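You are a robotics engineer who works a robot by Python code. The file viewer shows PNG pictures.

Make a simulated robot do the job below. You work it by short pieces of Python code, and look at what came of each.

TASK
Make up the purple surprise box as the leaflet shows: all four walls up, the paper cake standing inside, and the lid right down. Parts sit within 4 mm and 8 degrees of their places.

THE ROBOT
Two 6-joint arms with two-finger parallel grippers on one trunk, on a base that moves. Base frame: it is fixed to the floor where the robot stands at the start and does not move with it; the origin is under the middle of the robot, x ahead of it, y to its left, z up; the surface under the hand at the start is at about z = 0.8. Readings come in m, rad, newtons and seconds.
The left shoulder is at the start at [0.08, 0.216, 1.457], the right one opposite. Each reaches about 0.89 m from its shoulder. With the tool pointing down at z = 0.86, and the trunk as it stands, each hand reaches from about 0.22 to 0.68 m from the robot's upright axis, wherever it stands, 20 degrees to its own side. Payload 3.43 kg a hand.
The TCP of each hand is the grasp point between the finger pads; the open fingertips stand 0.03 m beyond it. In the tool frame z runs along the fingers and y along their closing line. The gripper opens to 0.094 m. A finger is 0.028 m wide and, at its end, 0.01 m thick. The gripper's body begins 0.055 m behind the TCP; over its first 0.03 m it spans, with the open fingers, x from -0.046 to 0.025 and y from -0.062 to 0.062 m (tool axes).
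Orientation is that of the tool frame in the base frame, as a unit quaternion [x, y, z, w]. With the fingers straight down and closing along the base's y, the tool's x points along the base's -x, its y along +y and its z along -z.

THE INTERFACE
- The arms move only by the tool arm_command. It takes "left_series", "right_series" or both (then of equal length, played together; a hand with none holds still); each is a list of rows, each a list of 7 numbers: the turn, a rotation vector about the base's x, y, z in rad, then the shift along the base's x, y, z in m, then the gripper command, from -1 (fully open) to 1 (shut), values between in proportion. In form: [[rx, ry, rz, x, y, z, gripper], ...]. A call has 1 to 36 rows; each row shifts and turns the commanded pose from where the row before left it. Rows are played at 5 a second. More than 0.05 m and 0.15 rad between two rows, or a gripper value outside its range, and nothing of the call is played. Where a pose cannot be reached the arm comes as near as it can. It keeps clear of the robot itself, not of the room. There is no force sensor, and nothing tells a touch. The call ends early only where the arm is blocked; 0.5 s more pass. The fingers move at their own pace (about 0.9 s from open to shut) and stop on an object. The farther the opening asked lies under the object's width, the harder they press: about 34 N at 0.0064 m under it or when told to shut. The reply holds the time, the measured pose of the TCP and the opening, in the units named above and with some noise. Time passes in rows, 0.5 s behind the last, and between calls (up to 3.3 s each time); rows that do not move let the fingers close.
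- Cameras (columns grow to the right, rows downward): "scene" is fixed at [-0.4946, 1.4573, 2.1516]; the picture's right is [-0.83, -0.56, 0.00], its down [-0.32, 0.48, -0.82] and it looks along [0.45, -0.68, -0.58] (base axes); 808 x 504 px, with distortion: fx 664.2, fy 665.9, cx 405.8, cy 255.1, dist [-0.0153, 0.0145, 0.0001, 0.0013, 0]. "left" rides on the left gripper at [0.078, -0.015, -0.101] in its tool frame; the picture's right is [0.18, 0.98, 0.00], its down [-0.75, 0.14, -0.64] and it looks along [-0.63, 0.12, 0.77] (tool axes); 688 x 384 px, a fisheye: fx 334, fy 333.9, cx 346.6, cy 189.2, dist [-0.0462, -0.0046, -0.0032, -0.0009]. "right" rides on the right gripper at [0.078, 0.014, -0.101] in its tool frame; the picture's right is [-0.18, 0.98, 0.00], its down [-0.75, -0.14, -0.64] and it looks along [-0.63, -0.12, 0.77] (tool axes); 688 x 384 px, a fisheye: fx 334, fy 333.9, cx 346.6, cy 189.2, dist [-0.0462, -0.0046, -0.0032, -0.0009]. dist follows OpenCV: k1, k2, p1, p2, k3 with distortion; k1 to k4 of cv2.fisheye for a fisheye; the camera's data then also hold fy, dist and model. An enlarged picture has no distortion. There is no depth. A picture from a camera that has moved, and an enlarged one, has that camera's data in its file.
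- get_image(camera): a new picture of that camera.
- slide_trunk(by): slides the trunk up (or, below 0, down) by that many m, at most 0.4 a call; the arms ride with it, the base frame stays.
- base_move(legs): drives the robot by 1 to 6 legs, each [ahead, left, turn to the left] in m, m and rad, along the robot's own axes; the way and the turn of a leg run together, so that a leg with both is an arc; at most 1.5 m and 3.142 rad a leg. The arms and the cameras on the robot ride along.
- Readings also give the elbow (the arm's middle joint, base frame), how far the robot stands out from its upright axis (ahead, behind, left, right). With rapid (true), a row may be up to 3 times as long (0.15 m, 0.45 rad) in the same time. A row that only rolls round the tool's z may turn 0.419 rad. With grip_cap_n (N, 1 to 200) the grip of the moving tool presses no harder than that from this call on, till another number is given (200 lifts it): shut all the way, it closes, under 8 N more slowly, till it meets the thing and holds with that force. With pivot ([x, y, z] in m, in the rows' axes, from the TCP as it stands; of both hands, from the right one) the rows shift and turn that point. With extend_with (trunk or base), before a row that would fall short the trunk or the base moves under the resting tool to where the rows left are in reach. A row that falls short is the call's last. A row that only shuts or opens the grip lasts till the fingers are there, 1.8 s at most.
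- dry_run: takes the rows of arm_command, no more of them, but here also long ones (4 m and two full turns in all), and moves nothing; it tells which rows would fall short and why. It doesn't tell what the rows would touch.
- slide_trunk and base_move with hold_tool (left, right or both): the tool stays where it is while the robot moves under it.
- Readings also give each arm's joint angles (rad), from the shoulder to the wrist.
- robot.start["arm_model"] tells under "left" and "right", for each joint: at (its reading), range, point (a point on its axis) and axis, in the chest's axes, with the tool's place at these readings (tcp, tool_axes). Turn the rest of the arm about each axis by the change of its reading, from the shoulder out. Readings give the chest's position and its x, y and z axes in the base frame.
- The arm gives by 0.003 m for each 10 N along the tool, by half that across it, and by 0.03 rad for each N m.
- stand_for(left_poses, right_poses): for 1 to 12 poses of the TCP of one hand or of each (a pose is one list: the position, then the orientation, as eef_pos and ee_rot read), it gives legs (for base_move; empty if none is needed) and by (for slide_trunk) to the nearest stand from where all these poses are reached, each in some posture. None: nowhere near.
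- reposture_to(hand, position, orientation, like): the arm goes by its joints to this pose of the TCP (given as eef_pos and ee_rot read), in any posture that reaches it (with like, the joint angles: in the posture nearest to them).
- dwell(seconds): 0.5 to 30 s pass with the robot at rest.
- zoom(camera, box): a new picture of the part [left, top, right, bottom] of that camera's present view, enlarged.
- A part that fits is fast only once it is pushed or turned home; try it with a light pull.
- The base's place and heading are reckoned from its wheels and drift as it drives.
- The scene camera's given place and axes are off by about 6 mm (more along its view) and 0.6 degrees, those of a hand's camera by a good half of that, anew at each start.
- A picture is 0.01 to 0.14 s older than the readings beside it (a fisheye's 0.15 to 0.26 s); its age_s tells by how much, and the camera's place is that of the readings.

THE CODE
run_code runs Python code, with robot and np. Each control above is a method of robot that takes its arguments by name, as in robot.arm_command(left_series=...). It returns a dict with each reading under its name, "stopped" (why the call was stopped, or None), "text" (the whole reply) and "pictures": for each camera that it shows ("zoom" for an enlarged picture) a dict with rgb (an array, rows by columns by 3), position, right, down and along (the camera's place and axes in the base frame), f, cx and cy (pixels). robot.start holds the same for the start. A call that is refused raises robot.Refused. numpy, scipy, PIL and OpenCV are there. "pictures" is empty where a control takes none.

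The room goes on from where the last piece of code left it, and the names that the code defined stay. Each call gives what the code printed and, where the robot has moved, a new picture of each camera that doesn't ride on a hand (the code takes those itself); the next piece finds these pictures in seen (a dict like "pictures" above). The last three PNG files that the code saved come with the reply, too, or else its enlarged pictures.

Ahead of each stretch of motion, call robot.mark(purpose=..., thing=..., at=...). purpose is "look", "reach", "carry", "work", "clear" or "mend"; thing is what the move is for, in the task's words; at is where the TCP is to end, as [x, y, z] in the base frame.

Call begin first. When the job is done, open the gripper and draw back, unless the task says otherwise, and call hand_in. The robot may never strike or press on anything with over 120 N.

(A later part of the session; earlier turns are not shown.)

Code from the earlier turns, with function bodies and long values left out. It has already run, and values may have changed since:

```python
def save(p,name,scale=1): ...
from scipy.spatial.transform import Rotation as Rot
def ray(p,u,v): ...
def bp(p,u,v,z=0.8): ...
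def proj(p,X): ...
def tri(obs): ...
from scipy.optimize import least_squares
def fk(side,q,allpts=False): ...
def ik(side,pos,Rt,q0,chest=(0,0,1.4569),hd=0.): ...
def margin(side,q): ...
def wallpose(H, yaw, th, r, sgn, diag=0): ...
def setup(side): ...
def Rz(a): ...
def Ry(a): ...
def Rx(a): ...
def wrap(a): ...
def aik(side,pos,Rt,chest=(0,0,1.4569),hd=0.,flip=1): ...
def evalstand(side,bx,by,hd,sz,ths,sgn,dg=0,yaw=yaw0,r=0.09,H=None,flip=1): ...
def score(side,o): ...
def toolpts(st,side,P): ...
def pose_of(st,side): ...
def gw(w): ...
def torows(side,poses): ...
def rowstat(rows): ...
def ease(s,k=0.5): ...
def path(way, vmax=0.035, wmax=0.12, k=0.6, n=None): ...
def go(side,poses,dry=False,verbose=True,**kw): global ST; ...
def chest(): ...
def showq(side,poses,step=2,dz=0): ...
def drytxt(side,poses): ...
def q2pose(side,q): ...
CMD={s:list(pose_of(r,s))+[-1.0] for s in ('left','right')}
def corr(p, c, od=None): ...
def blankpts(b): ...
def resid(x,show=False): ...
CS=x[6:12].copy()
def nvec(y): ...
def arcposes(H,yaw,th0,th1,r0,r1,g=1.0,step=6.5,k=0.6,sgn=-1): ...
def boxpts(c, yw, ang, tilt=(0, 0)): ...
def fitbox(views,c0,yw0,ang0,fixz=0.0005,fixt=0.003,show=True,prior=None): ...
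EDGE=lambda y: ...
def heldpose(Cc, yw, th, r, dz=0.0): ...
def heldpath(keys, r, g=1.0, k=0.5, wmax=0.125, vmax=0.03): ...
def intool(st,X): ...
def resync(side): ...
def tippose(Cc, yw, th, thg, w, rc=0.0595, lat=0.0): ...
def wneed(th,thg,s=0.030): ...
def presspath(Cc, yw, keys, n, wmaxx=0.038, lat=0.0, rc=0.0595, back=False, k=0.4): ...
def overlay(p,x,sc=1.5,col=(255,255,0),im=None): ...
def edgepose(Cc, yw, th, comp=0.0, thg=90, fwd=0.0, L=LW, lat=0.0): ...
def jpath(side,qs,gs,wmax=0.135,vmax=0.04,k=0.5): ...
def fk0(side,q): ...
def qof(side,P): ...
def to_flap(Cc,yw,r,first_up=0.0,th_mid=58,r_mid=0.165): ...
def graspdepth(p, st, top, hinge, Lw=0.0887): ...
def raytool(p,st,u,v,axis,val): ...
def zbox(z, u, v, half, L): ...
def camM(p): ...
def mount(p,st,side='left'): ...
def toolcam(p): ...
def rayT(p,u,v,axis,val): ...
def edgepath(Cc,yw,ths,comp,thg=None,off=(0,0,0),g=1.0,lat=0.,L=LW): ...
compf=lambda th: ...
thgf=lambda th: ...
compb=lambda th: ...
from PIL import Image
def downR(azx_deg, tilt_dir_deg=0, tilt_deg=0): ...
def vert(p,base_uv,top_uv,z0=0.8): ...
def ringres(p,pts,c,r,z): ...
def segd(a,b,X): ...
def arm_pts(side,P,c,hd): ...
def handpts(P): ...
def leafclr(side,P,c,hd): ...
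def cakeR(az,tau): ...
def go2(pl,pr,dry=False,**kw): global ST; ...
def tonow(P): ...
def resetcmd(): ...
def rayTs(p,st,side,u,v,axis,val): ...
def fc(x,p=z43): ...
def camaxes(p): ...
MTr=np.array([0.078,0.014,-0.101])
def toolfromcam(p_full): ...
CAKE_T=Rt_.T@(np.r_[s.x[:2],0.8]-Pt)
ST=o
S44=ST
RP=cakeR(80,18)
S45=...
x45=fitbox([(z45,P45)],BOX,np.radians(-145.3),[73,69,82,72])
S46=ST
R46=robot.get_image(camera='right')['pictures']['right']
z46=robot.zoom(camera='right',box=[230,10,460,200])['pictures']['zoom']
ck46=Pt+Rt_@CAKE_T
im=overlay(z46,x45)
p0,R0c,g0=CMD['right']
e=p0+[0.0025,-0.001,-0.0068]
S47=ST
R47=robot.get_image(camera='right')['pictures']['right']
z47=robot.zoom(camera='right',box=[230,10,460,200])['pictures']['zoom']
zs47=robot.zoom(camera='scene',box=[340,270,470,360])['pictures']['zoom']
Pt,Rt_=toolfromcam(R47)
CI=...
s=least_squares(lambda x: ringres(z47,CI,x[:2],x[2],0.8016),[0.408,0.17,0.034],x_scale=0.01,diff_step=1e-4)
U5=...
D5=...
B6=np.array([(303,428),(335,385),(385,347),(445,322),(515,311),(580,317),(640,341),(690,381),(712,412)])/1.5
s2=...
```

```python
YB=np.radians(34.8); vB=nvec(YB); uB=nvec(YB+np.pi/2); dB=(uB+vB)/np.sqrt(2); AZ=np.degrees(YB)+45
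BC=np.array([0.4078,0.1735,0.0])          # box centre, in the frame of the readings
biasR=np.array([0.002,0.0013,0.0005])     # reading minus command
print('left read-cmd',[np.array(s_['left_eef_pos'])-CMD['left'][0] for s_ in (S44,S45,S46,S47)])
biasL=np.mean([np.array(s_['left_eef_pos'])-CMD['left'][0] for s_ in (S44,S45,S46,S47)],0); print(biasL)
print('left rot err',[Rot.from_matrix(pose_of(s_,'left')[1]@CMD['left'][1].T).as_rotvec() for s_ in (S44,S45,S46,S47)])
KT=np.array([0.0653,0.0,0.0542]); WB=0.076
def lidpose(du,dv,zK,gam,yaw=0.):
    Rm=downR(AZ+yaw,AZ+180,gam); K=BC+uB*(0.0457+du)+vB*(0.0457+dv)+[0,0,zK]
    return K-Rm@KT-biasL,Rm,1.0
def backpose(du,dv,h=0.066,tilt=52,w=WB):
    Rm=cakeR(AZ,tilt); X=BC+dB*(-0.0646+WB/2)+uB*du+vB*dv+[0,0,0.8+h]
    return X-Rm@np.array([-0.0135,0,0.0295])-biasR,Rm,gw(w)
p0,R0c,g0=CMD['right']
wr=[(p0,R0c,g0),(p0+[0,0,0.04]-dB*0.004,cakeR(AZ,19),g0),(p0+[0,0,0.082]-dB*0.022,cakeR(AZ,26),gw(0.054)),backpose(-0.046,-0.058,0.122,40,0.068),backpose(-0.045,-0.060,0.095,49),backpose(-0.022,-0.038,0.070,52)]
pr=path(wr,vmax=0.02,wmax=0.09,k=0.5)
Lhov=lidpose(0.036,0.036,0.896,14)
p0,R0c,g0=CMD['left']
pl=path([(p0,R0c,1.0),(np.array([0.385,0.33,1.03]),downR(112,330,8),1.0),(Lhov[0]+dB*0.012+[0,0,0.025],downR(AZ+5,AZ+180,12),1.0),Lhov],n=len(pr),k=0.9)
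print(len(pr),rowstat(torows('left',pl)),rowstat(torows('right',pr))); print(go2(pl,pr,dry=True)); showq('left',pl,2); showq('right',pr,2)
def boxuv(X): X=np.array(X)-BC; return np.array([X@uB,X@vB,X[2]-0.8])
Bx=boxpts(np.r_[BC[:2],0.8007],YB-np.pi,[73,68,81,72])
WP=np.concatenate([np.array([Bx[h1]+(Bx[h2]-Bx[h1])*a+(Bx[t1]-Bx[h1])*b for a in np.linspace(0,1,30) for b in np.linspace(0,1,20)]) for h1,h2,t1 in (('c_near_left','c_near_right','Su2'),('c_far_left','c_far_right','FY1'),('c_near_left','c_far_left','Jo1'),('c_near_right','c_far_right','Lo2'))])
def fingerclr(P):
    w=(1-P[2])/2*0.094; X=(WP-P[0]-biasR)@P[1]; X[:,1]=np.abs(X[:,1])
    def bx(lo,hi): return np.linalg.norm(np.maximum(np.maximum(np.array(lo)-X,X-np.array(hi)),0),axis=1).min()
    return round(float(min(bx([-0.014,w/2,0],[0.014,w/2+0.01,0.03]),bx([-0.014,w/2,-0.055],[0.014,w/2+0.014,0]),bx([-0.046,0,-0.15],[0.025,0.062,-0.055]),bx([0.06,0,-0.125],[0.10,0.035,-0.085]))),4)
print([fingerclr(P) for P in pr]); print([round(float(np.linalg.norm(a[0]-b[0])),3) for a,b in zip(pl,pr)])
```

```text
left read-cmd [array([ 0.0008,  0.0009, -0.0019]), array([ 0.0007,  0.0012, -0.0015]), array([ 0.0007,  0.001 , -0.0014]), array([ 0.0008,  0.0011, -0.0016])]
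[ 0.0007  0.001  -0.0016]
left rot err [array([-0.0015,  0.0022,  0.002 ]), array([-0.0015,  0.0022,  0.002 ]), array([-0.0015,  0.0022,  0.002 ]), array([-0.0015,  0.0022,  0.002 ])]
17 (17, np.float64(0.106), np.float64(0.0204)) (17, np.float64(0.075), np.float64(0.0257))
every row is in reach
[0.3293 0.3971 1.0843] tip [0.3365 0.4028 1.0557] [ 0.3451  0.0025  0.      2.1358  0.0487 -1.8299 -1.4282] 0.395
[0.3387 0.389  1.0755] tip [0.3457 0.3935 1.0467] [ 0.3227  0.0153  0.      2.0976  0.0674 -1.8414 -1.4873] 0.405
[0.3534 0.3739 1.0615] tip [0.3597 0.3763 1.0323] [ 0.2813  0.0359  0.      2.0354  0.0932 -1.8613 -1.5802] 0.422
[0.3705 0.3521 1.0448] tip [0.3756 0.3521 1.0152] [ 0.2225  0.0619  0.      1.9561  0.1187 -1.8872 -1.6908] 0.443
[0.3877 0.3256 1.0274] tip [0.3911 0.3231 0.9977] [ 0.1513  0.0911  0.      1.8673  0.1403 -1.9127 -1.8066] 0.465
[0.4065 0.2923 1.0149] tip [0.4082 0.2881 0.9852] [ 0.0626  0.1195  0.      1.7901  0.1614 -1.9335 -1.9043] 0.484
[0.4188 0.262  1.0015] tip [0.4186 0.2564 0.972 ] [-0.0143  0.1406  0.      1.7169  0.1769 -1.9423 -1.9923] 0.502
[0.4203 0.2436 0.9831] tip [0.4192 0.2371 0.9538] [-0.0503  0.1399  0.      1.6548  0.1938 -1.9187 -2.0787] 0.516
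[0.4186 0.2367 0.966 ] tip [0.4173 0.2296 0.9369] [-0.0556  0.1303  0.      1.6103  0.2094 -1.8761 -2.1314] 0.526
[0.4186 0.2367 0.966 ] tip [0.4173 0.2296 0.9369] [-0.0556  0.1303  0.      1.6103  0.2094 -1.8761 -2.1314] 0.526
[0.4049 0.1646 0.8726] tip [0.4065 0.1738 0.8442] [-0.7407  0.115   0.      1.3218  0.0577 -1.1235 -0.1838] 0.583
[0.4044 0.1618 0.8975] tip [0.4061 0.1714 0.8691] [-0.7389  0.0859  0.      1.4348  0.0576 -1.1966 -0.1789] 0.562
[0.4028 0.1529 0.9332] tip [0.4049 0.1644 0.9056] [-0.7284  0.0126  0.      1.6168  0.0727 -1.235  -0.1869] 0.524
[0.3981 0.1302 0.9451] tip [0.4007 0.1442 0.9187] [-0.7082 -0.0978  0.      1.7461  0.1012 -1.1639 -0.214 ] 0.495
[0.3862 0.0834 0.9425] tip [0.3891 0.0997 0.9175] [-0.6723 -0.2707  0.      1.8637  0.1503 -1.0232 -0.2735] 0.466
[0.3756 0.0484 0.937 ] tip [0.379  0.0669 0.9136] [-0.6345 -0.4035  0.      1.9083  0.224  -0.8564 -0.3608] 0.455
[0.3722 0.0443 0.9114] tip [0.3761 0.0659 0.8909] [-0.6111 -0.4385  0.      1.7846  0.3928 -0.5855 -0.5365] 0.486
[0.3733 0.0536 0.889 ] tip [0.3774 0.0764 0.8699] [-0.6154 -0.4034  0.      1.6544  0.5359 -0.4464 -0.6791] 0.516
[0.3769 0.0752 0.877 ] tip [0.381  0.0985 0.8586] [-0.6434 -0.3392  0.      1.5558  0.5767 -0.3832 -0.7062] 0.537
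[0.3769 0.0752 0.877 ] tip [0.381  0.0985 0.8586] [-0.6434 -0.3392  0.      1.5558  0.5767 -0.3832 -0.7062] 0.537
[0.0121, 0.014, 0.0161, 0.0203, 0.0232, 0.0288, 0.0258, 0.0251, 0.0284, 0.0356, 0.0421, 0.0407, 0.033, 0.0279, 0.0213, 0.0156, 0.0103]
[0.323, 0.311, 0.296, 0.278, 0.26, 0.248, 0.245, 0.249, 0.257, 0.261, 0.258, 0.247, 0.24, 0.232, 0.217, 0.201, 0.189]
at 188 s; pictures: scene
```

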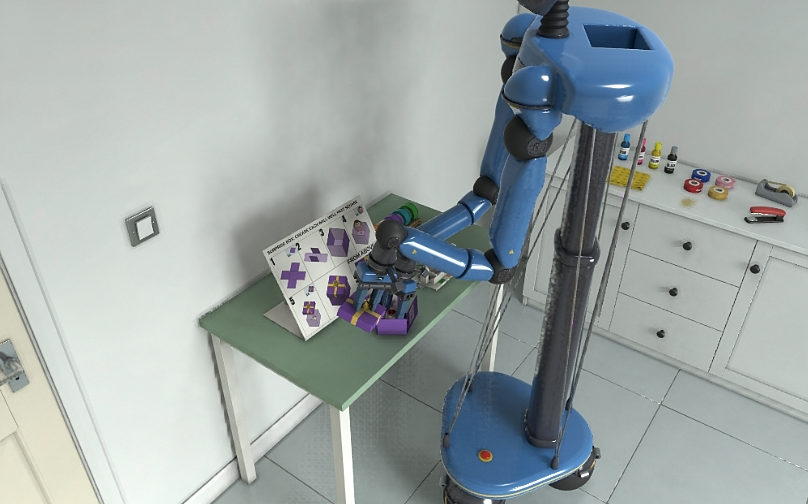

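```python
robot.mark(purpose='carry',thing='lid of the purple surprise box (the other hand goes to steady the walls)',at=[float(x) for x in Lhov[0]])
o=go2(pl,pr); S48=ST
def shots(tag):
    D={}
    D['s']=robot.zoom(camera='scene',box=[355,275,430,345])['pictures']['zoom']
    D['r']=robot.zoom(camera='right',box=[150,30,530,354])['pictures']['zoom']
    D['l']=robot.zoom(camera='left',box=[160,0,540,300])['pictures']['zoom']
    D['R']=robot.get_image(camera='right')['pictures']['right']; D['L']=robot.get_image(camera='left')['pictures']['left']; D['st']=ST
    save(D['s'],'a.png',1.5); save(D['r'],'b.png',1.5); save(D['l'],'c.png',1.5)
    return D
D48=shots(48)
```

```text
left pos [0.4186 0.2399 0.9647] err [-0.      0.0032 -0.0013] [0.0039 0.0022 0.0007] w 0.0322 q [-0.052, 0.136, 0.0, 1.6, 0.204, -1.873, -2.135]
right pos [0.3774 0.0759 0.8778] err [0.0005 0.0007 0.0008] [-0.0045 -0.0013  0.0039] w 0.0757 q [-0.644, -0.337, 0.0, 1.562, 0.557, -0.396, -0.689]
(17, np.float64(0.106), np.float64(0.0204)) (17, np.float64(0.075), np.float64(0.0257)) stopped None chest [0.092, -0.1115, 1.5021]
at 192 s; pictures: scene, a.png, b.png, c.png
```

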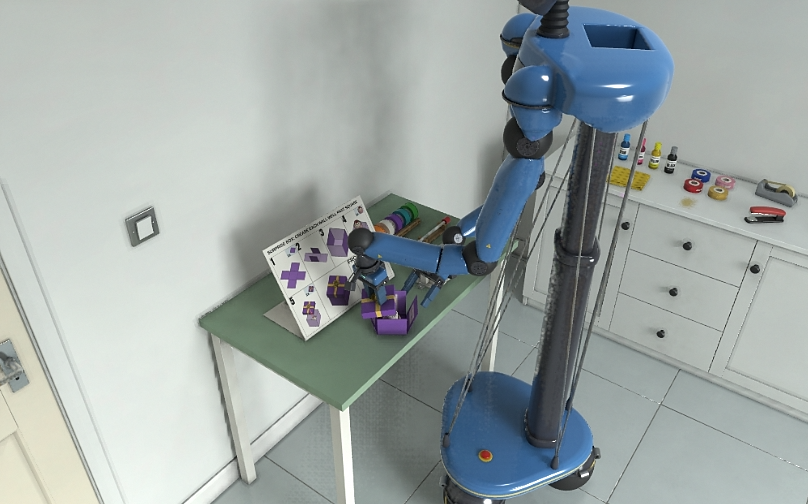

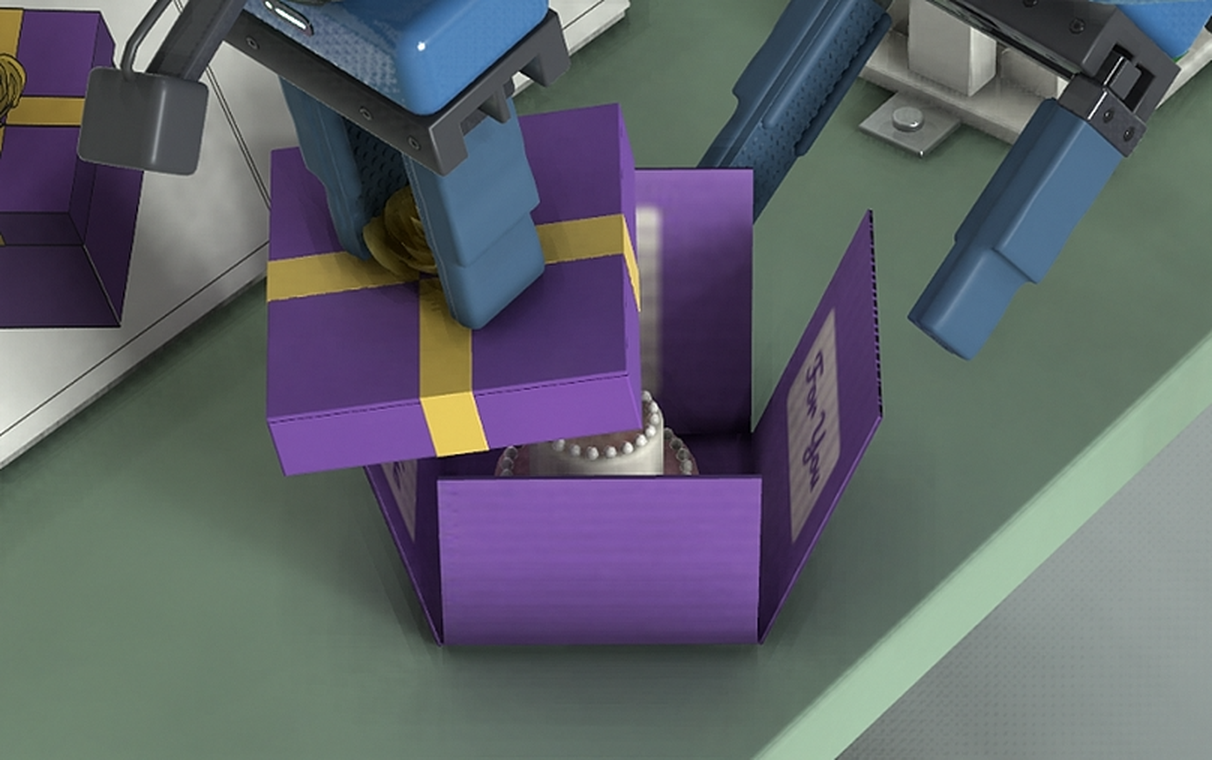

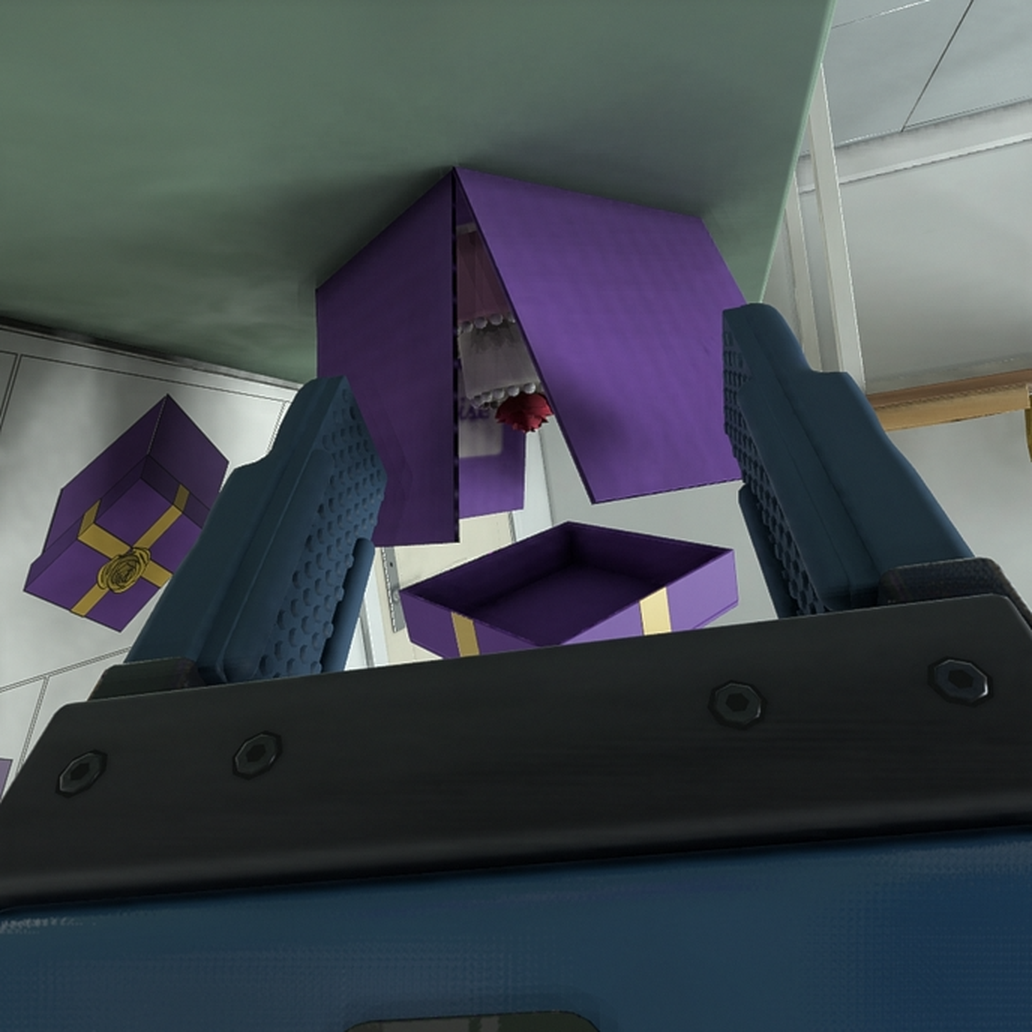

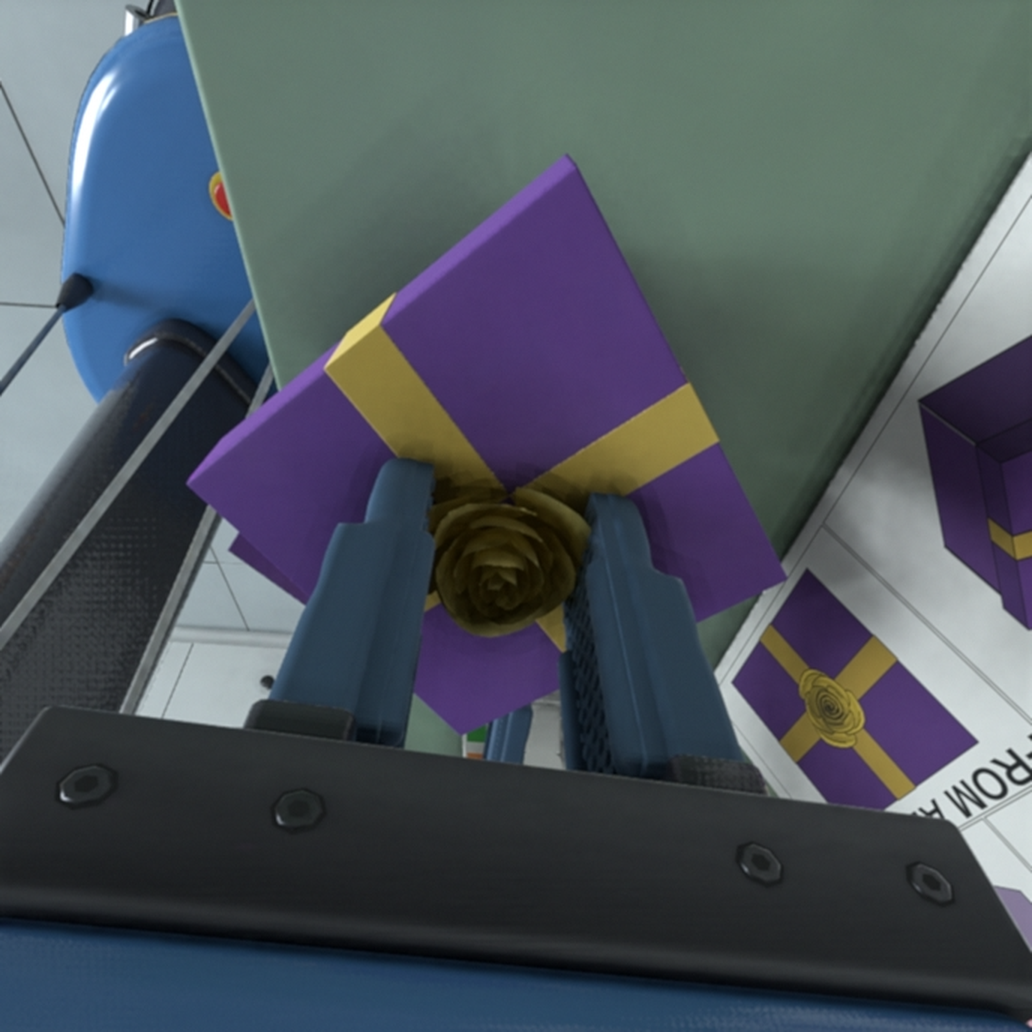

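```python
z48a=robot.zoom(camera='right',box=[295,170,425,280])['pictures']['zoom']; save(z48a,'a.png',1.8)
z48b=robot.zoom(camera='right',box=[365,170,425,230])['pictures']['zoom']; save(z48b,'b.png',1.5)
```

```text
at 192 s; pictures: a.png, b.png
```

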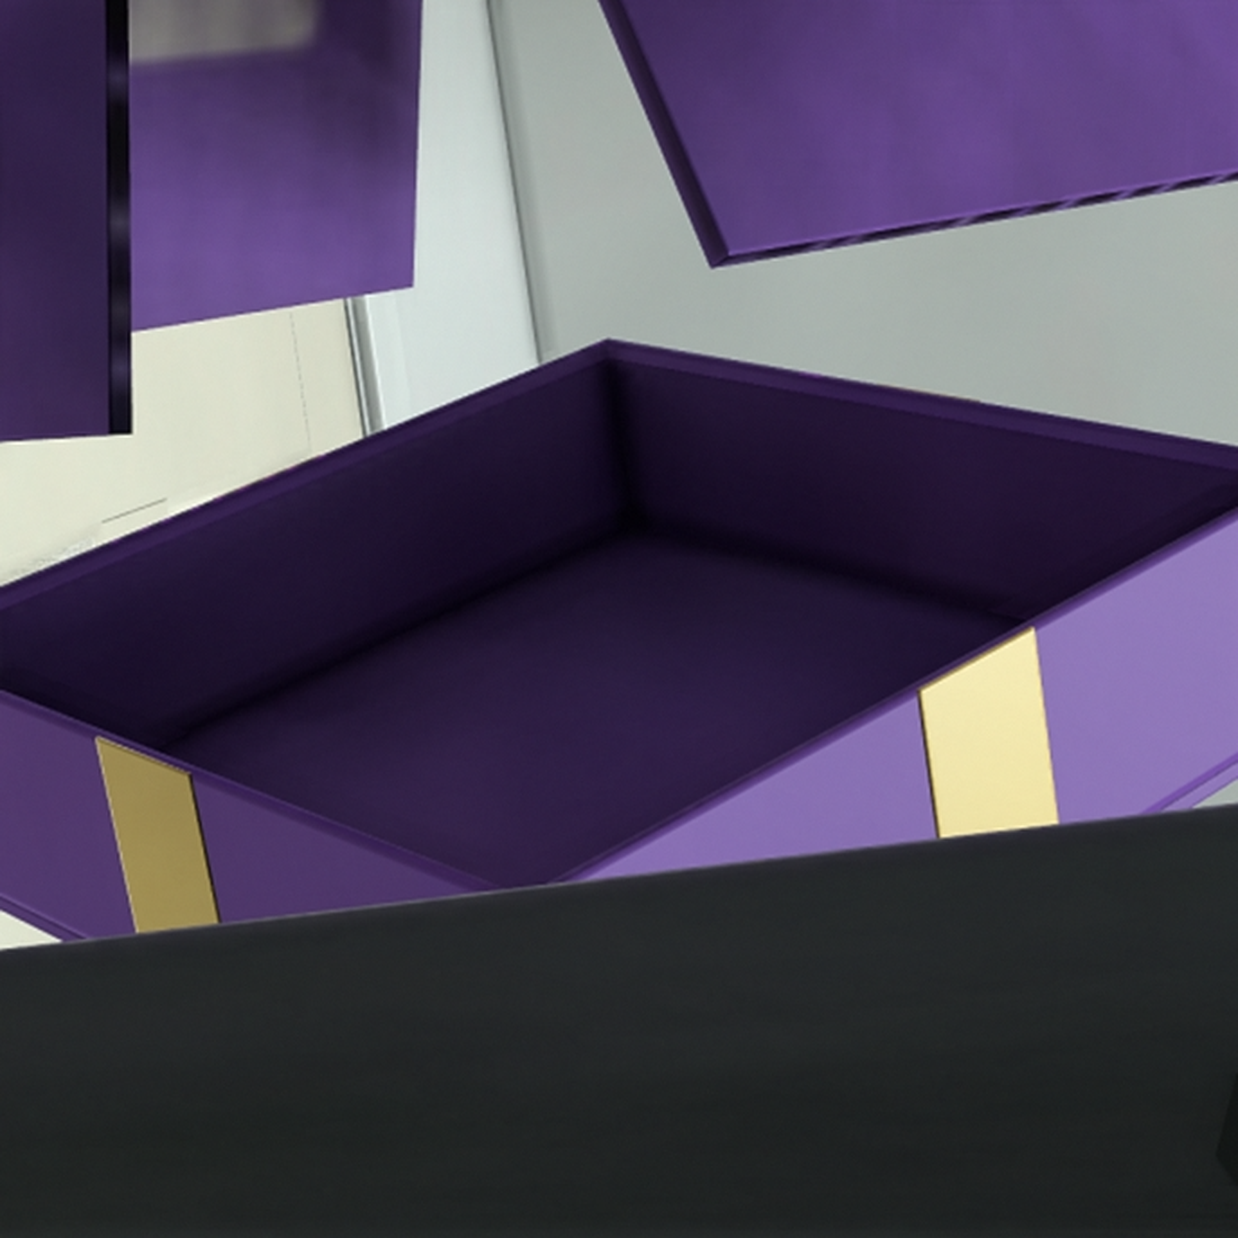

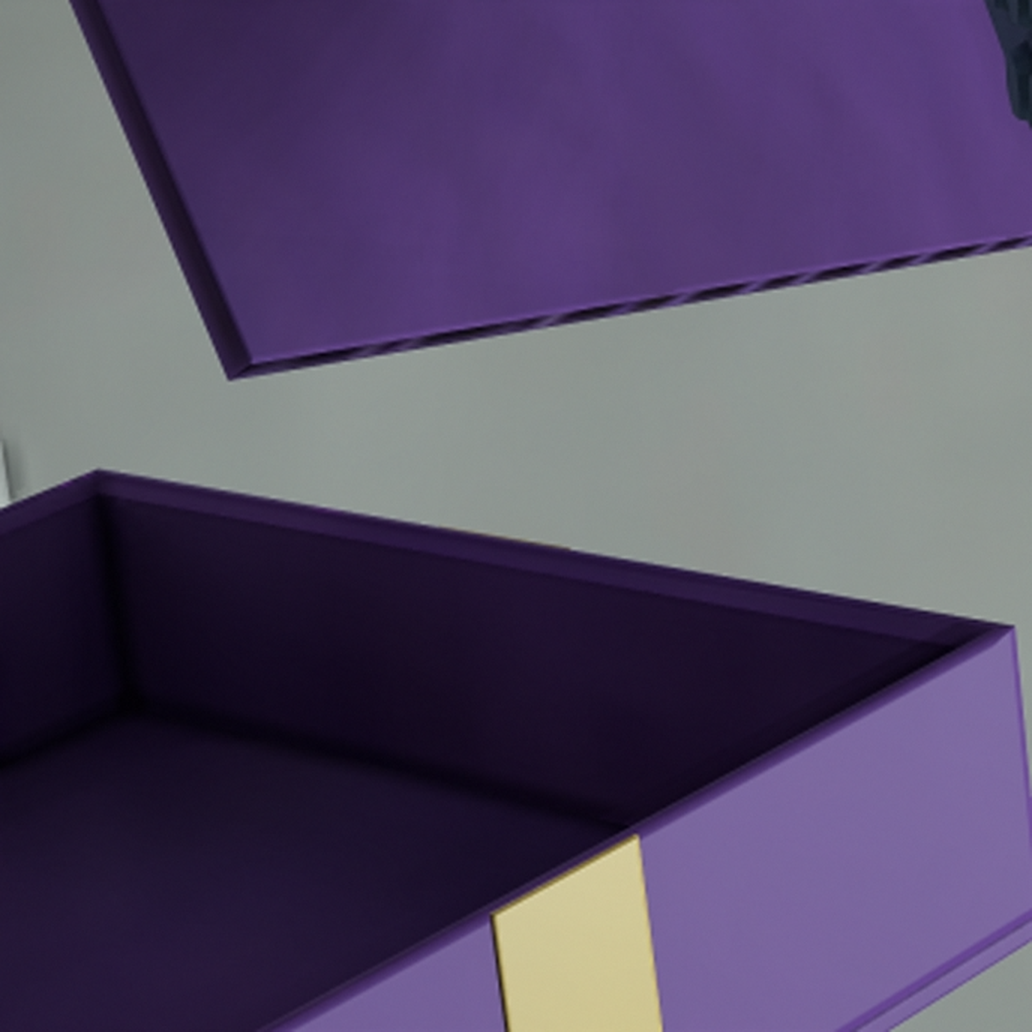

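```python
WN={'A':(np.array([0,1.,0]),np.array([1.,0,0])),'C':(np.array([0,-1.,0]),np.array([1.,0,0])),'D':(np.array([1.,0,0]),np.array([0,1.,0])),'B':(np.array([-1.,0,0]),np.array([0,1.,0]))}
SG={'A':1,'C':-1,'D':1,'B':-1}; ZU=np.array([0,0,1.])
# the frame (u,v,z) is left-handed in azimuth order, so map by columns
def mpt(key,m):
    # 'AD+': top corner of wall A at its D end, outer face (+), inner (-), mid (0); 'bAD': bottom outer corner; 'rAD','tAD': lid's rim / top outer corner
    yaw=m['yaw']; M=np.stack([nvec(yaw+np.pi/2),nvec(yaw),ZU],1); c=np.array([m['cx'],m['cy'],0.8])
    if key[0] in 'rt':
        sv=SG[key[1]]; su=SG[key[2]]; h=m['S']/2
        X=np.array([su*h,sv*h,0 if key[0]=='r' else m['H']]); M0=np.stack([uB,vB,ZU],1)
        return np.array([m['lx'],m['ly'],m['lz']])+Rot.from_rotvec([m['rx'],m['ry'],m['rz']]).as_matrix()@(M0@X)
    if key[0]=='b':
        return c+M@np.array([SG[key[2]]*m['ww'],SG[key[1]]*0.0453,0.0003])
    w=key[0]; n,l=WN[w]; th=m[w]; f={'+':1,'-':-1,'0':0}[key[2]]; L=m['LA'] if w in 'AC' else m['LB']; hw=m['ww'] if w in 'AC' else m['wn']
    return c+M@(n*0.045+ZU*0.00075+L*(n*np.cos(th)+ZU*np.sin(th))+f*0.00075*(n*np.sin(th)-ZU*np.cos(th))+l*SG[key[1]]*hw)
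def jointfit(obs,m0,sig,show=True):
    # obs: (picture, group, scale, {key:(u,v)}, sigma_px); groups get their own small pose correction
    names=list(sig); groups=sorted({o[1] for o in obs}); gs={'s':(0.0008,0.004),'r':(0.005,0.002),'l':(0.005,0.002)}
    def unpack(x):
        m=dict(m0); m.update({k:m0[k]+x[i]*sig[k] for i,k in enumerate(names)}); G={}
        for j,g in enumerate(groups):
            e=x[len(names)+6*j:len(names)+6*j+6]; G[g]=(e[:3]*gs[g][0],e[3:]*gs[g][1])
        return m,G
    def cam(p,g):
        q=dict(p); Rr=Rot.from_rotvec(g[0]).as_matrix(); A=Rr@camaxes(p); q.update(position=np.array(p['position'])+g[1],right=A[:,0],down=A[:,1],along=A[:,2]); return q
    def f(x,sh=False):
        m,G=unpack(x); out=[x]
        for p,g,sc,P,sp in obs:
            e=(proj(cam(p,G[g]),[mpt(k,m) for k in P])+0.5)*sc-0.5-np.array(list(P.values())); out.append(e.ravel()/sp)
            if sh: print(g,{k:[round(float(a),1) for a in ee] for k,ee in zip(P,e)})
        return np.concatenate(out)
    s=least_squares(f,np.zeros(len(names)+6*len(groups))); m,G=unpack(s.x)
    if show:
        f(s.x,True); print('box',round(m['cx'],4),round(m['cy'],4),'yaw',round(np.degrees(m['yaw']),2),'ABCD',[round(float(np.degrees(m[k])),1) for k in 'ABCD'],{k:round(m[k],4) for k in ('LA','LB','ww','wn','S','H')})
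        print('cams',{g:(G[g][0].round(4).tolist(),G[g][1].round(4).tolist()) for g in G})
        print('rim (u,v,h) mm',{k:(inbox(mpt(k,m),m)*1000).round(1).tolist() for k in ('rAD','rAB','rCB','rCD')})
    return m,G,cam
def inbox(X,m): X=np.array(X)-[m['cx'],m['cy'],0.8]; return np.array([X@nvec(m['yaw']+np.pi/2),X@nvec(m['yaw']),X[2]])
def lidguess(P):
    c=P[0]+biasL+P[1]@np.array([0,0,0.0542]); rv=Rot.from_matrix(P[1]@downR(AZ).T).as_rotvec(); return dict(lx=c[0],ly=c[1],lz=c[2],rx=rv[0],ry=rv[1],rz=rv[2])
m0=dict(cx=BC[0],cy=BC[1],yaw=YB,A=np.radians(73),B=np.radians(81),C=np.radians(68),D=np.radians(72),LA=0.0889,LB=0.0886,ww=0.0457,wn=0.0441,S=0.0962,H=0.023,**lidguess(CMD['left']))
sig=dict(cx=0.003,cy=0.003,yaw=0.03,A=0.1,B=0.1,C=0.1,D=0.1,LA=0.001,LB=0.001,ww=0.0005,wn=0.0005,S=0.001,H=0.001,lx=0.004,ly=0.004,lz=0.003,rx=0.01,ry=0.01,rz=0.01)
ob48=[(corr(D48['s'],CS),'s',1.5,{'BC0':(752,169),'CB0':(871,210),'CD0':(881,415),'DA0':(438,479),'DC0':(761,477),'bAD':(442,644),'bCD':(761,643),'tAB':(272,150),'tCB':(618,103),'tCD':(627,370),'tAD':(268,418),'rAD':(285,474),'rCD':(642,429)},1.5),
(D48['r'],'r',1.5,{'bCB':(455,166),'bAB':(316,290),'bCD':(701,217),'rAB':(399,591),'tAB':(409,641),'tCD':(739,604)},2.0),
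(z48a,'r',1.8,{'BC+':(109,434),'BC-':(131,433),'CB+':(727,253),'CB-':(712,268),'AD-':(413,286),'rAD':(608,338)},3.0),
(z48b,'r',1.5,{'rCD':(1014,627)},4.0)]
m48,G48,camf=jointfit(ob48,m0,sig)
print('planned rim',{k:(inbox(mpt(k,m0),m0)*1000).round(1).tolist() for k in ('rAD','rAB','rCB','rCD')})
def tips(D,G,m):
    q=camf(D['R'],G['r']); Pt,Rt_=toolfromcam(q); w=D['st']['right_gripper_width']
    return [Pt+Rt_@np.array([-0.0135,s_*w/2,0.0295]) for s_ in (-1,1)]
print('tips',[(inbox(X,m48)*1000).round(1) for X in tips(D48,G48,m48)])
Pc=CMD['right']; print('planned tips',[(inbox(Pc[0]+biasR+Pc[1]@np.array([-0.0135,s_*WB/2,0.0295]),m0)*1000).round(1) for s_ in (-1,1)])
print('tips in scene px',[proj(camf(corr(D48['s'],CS),G48['s']),X)*1.5 for X in tips(D48,G48,m48)])
```

```text
s {'BC0': [0.3, -0.9], 'CB0': [-0.7, -0.6], 'CD0': [0.2, 0.4], 'DA0': [0.1, 0.1], 'DC0': [0.6, -0.1], 'bAD': [-2.9, 1.2], 'bCD': [2.0, -0.3], 'tAB': [0.1, 0.1], 'tCB': [0.9, -0.2], 'tCD': [-0.4, 0.7], 'tAD': [-0.6, 0.5], 'rAD': [0.5, 0.6], 'rCD': [-0.2, -1.5]}
r {'bCB': [-0.7, -0.1], 'bAB': [-0.1, -1.5], 'bCD': [-0.8, 0.5], 'rAB': [-0.4, -0.4], 'tAB': [1.4, 0.6], 'tCD': [-0.3, 0.1]}
r {'BC+': [-1.3, -0.6], 'BC-': [1.6, 0.3], 'CB+': [2.2, 0.4], 'CB-': [-1.6, -0.6], 'AD-': [-0.3, 0.8], 'rAD': [0.2, 1.1]}
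r {'rCD': [-0.9, -1.1]}
box 0.4086 0.1712 yaw 34.82 ABCD [73.9, 81.3, 68.7, 71.6] {'LA': np.float64(0.0879), 'LB': np.float64(0.0879), 'ww': np.float64(0.0454), 'wn': np.float64(0.0437), 'S': np.float64(0.0968), 'H': np.float64(0.0235)}
cams {'r': ([0.0007, -0.0026, -0.005], [-0.0002, 0.0008, -0.0019]), 's': ([-0.0001, 0.0, 0.0002], [-0.0019, 0.0034, 0.0029])}
rim (u,v,h) mm {'rAD': [83.4, 84.1, 95.2], 'rAB': [-12.1, 85.7, 111.2], 'rCB': [-10.9, -9.7, 127.8], 'rCD': [84.6, -11.2, 111.7]}
planned rim {'rAD': [83.6, 83.6, 95.3], 'rAB': [-11.2, 85.0, 111.8], 'rCB': [-9.8, -9.8, 128.3], 'rCD': [85.0, -11.2, 111.8]}
tips [array([-64.7, -30.9,  70.1]), array([-11. , -84.3,  69.7])]
planned tips [array([-67.7, -29.9,  70. ]), array([-13.9, -83.7,  70. ])]
tips in scene px [array([[706.6328, 202.9759]]), array([[899.3809, 321.0597]])]
at 192 s; pictures: none, as the robot has not moved
```

```python
def lidA(du,dv,hc,gam):   # actual offsets in mm; hc: height of the rim's centre over the table
    return lidpose((du-0.2)/1000,(dv-0.9)/1000,0.8+hc/1000-0.0653*np.sin(np.radians(gam)),gam)
def backA(du,dv,h=66,w=WB): return backpose((du-3.0)/1000,(dv+0.8)/1000,h/1000,52,w)
seq=[((35.7,36,106,14),(-18,-37.5,69.5)),((34.5,34,97,14),(-16.5,-35.5,68.5)),((33,32,90,14),(-14.5,-33.5,67.5)),((30.5,29.5,87.4,14),(-12.5,-31,66.5)),
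     ((26,26.5,87.4,13.8),(-10,-28,66)),((20.5,23,88.5,13),(-7.5,-24.5,66)),((15,19,89.6,12.2),(-5,-20.5,66)),((9.5,15,90.5,11.4),(-2,-16.5,66)),((4.5,11.5,90.9,10.8),(0.5,-12.5,66)),((0.5,8.5,91,10.3),(2.3,-9.5,66)),((-1,7,91,10),(3,-8,66))]
pl=[lidA(*a) for a,b in seq]; pr=[backA(*b) for a,b in seq]
t=go2(pl,pr,dry=True); print(t)
if 'fall short' not in t:
    robot.mark(purpose='work',thing='lid of the purple surprise box (gather the four walls under its rim)',at=[float(x) for x in pl[-1][0]])
    o=go2(pl,pr); D49=shots(49)
```

```text
every row is in reach
left pos [0.4138 0.1855 0.9453] err [-0.0007  0.001  -0.0007] [-0.0029  0.0032  0.0001] w 0.0322 q [-0.204, 0.051, 0.0, 1.651, 0.162, -1.782, -2.002]
right pos [0.3918 0.1138 0.8744] err [0.0022 0.0029 0.0014] [-0.0057  0.0001  0.0045] w 0.0757 q [-0.654, -0.23, 0.0, 1.464, 0.529, -0.4, -0.654]
(11, np.float64(0.014), np.float64(0.0093)) (11, np.float64(0.0), np.float64(0.005)) stopped None chest [0.092, -0.1115, 1.5021]
at 195 s; pictures: scene, a.png, b.png, c.png
```

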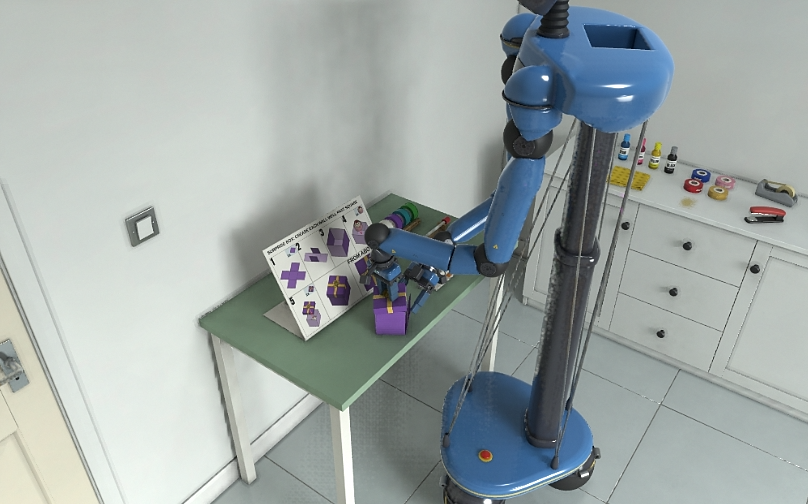

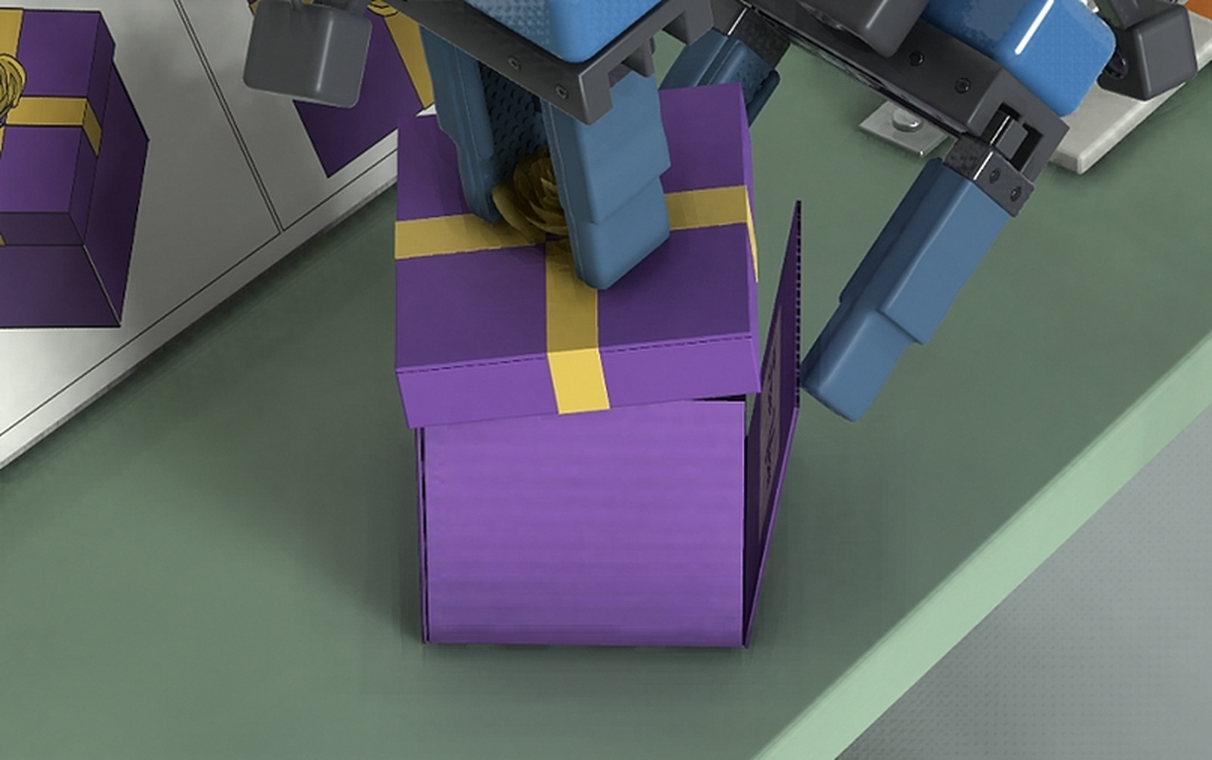

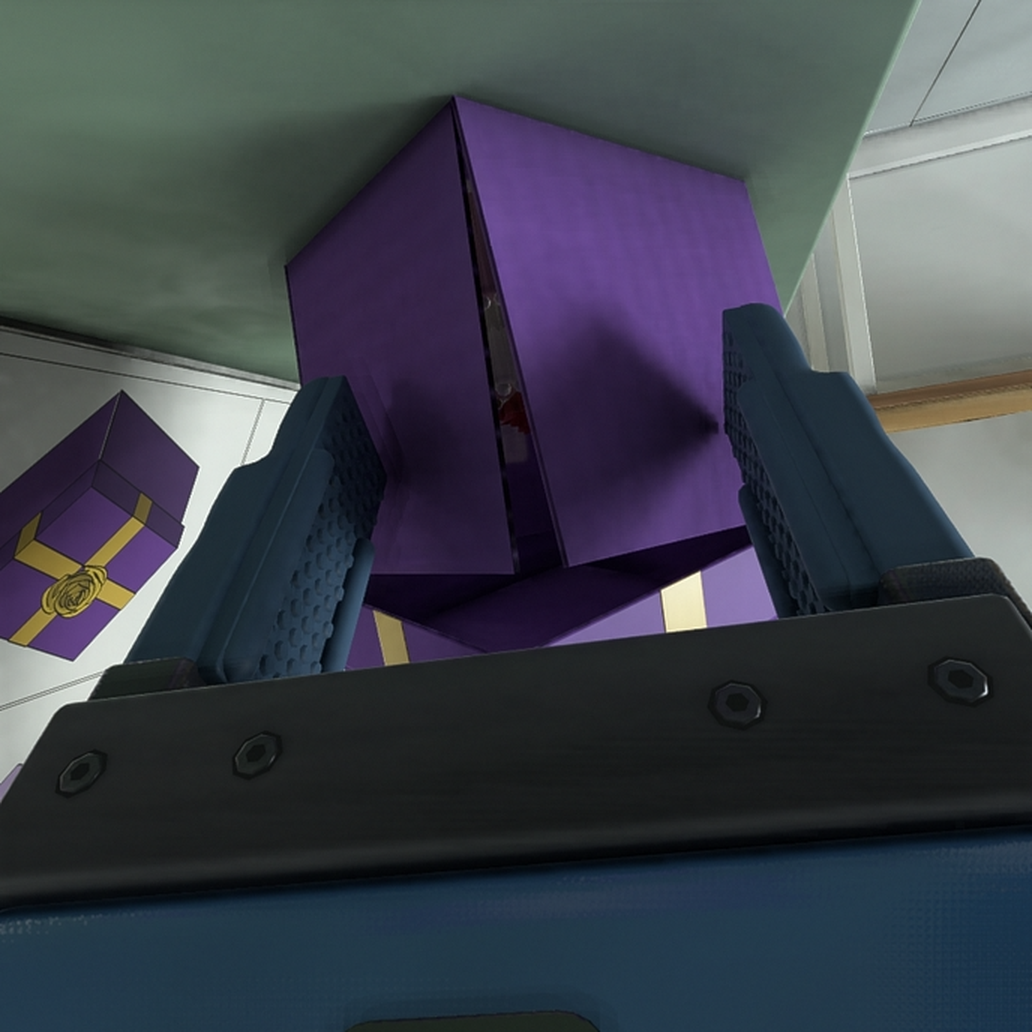

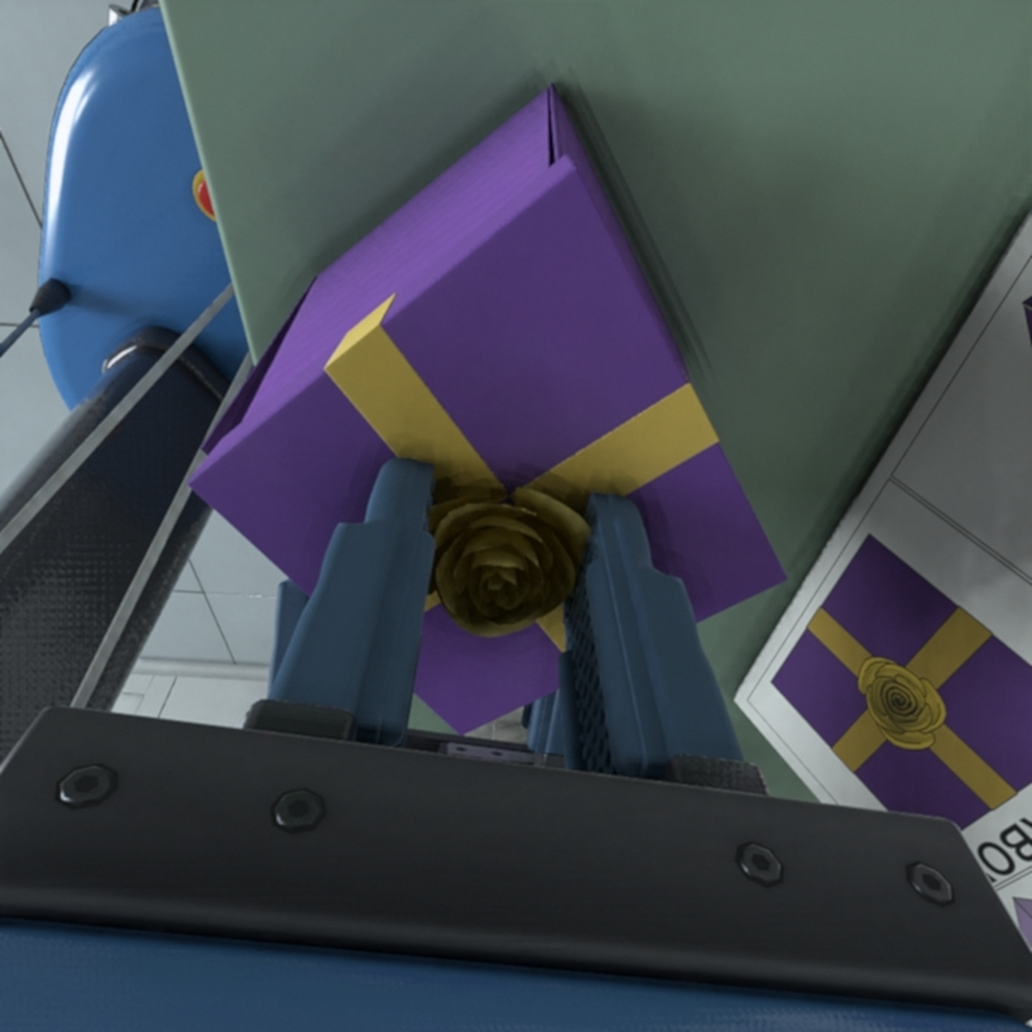

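```python
def scene_lid(D):
    return corr(D['s'],CS)
m0=dict(m48); m0.update(lidguess(CMD['left'])); m0.update(A=np.radians(89),B=np.radians(90),C=np.radians(80),D=np.radians(90))
sig2={k:v for k,v in sig.items() if k not in ('LA','LB','ww','wn','S','H')}; sig2.update(cx=0.006,cy=0.006)
def sc48(p): return camf(corr(p,CS),G48['s'])
ob49=[(sc48(D49['s']),'s',1.5,{'CB0':(799,201),'CD0':(799,406),'DC0':(745,402),'bAD':(424,642),'bCD':(747,647),'tCB':(741,83),'tCD':(752,333),'tAD':(396,369),'rAD':(409,429),'rCD':(760,391)},1.5),
(D49['r'],'r',1.5,{'bCB':(454,96),'bAB':(285,266),'bCD':(744,181),'BC+':(514,573),'CB+':(569,565)},2.0)]
m49,G49,camf=jointfit(ob49,m0,sig2)
print('tips',[(inbox(X,m49)*1000).round(1) for X in tips(D49,G49,m49)])
print('box moved (u,v)',inbox([m49['cx'],m49['cy'],0.8],m48)*1000)
print({k:(inbox(mpt(k,m49),m49)*1000).round(1).tolist() for k in ('BC+','CB+','DC+','AD+')})
za=robot.zoom(camera='right',box=[300,150,420,270])['pictures']['zoom']; save(za,'a.png',1.5)
zb=robot.zoom(camera='left',box=[330,-20,420,70] if False else [320,0,410,90])['pictures']['zoom']; save(zb,'b.png',1.2)
zc_=robot.zoom(camera='scene',box=[368,305,420,338])['pictures']['zoom']; save(zc_,'c.png',1.5)
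```

```text
s {'CB0': [-0.8, -1.1], 'CD0': [-0.1, -0.0], 'DC0': [-0.4, -0.0], 'bAD': [0.2, 1.8], 'bCD': [1.2, -0.7], 'tCB': [-0.3, -0.1], 'tCD': [-1.0, -0.2], 'tAD': [0.2, 0.2], 'rAD': [0.0, -0.9], 'rCD': [1.0, 1.1]}
r {'bCB': [-0.1, -0.7], 'bAB': [-0.8, -0.7], 'bCD': [-2.0, 1.4], 'BC+': [-0.1, -0.4], 'CB+': [1.7, 0.1]}
box 0.4098 0.1743 yaw 33.54 ABCD [89.0, 89.8, 81.2, 89.9] {'LA': np.float64(0.0879), 'LB': np.float64(0.0879), 'ww': np.float64(0.0454), 'wn': np.float64(0.0437), 'S': np.float64(0.0968), 'H': np.float64(0.0235)}
cams {'r': ([-0.0021, -0.0021, -0.0076], [0.0005, 0.0001, -0.0022]), 's': ([-0.0001, 0.0002, 0.0002], [-0.0009, 0.0008, -0.0])}
rim (u,v,h) mm {'rAD': [47.3, 47.9, 80.2], 'rAB': [-48.8, 51.2, 91.9], 'rCB': [-50.6, -44.8, 104.1], 'rCD': [45.5, -48.1, 92.5]}
tips [array([-44.3,  -0.2,  65.5]), array([  8.2, -54.7,  65.2])]
box moved (u,v) [1.7684 2.734  0.    ]
{'BC+': [-46.0, -43.7, 88.6], 'CB+': [-45.4, -59.2, 87.5], 'DC+': [45.9, -43.7, 88.6], 'AD+': [45.4, 47.3, 88.6]}
at 195 s; pictures: a.png, b.png, c.png
```

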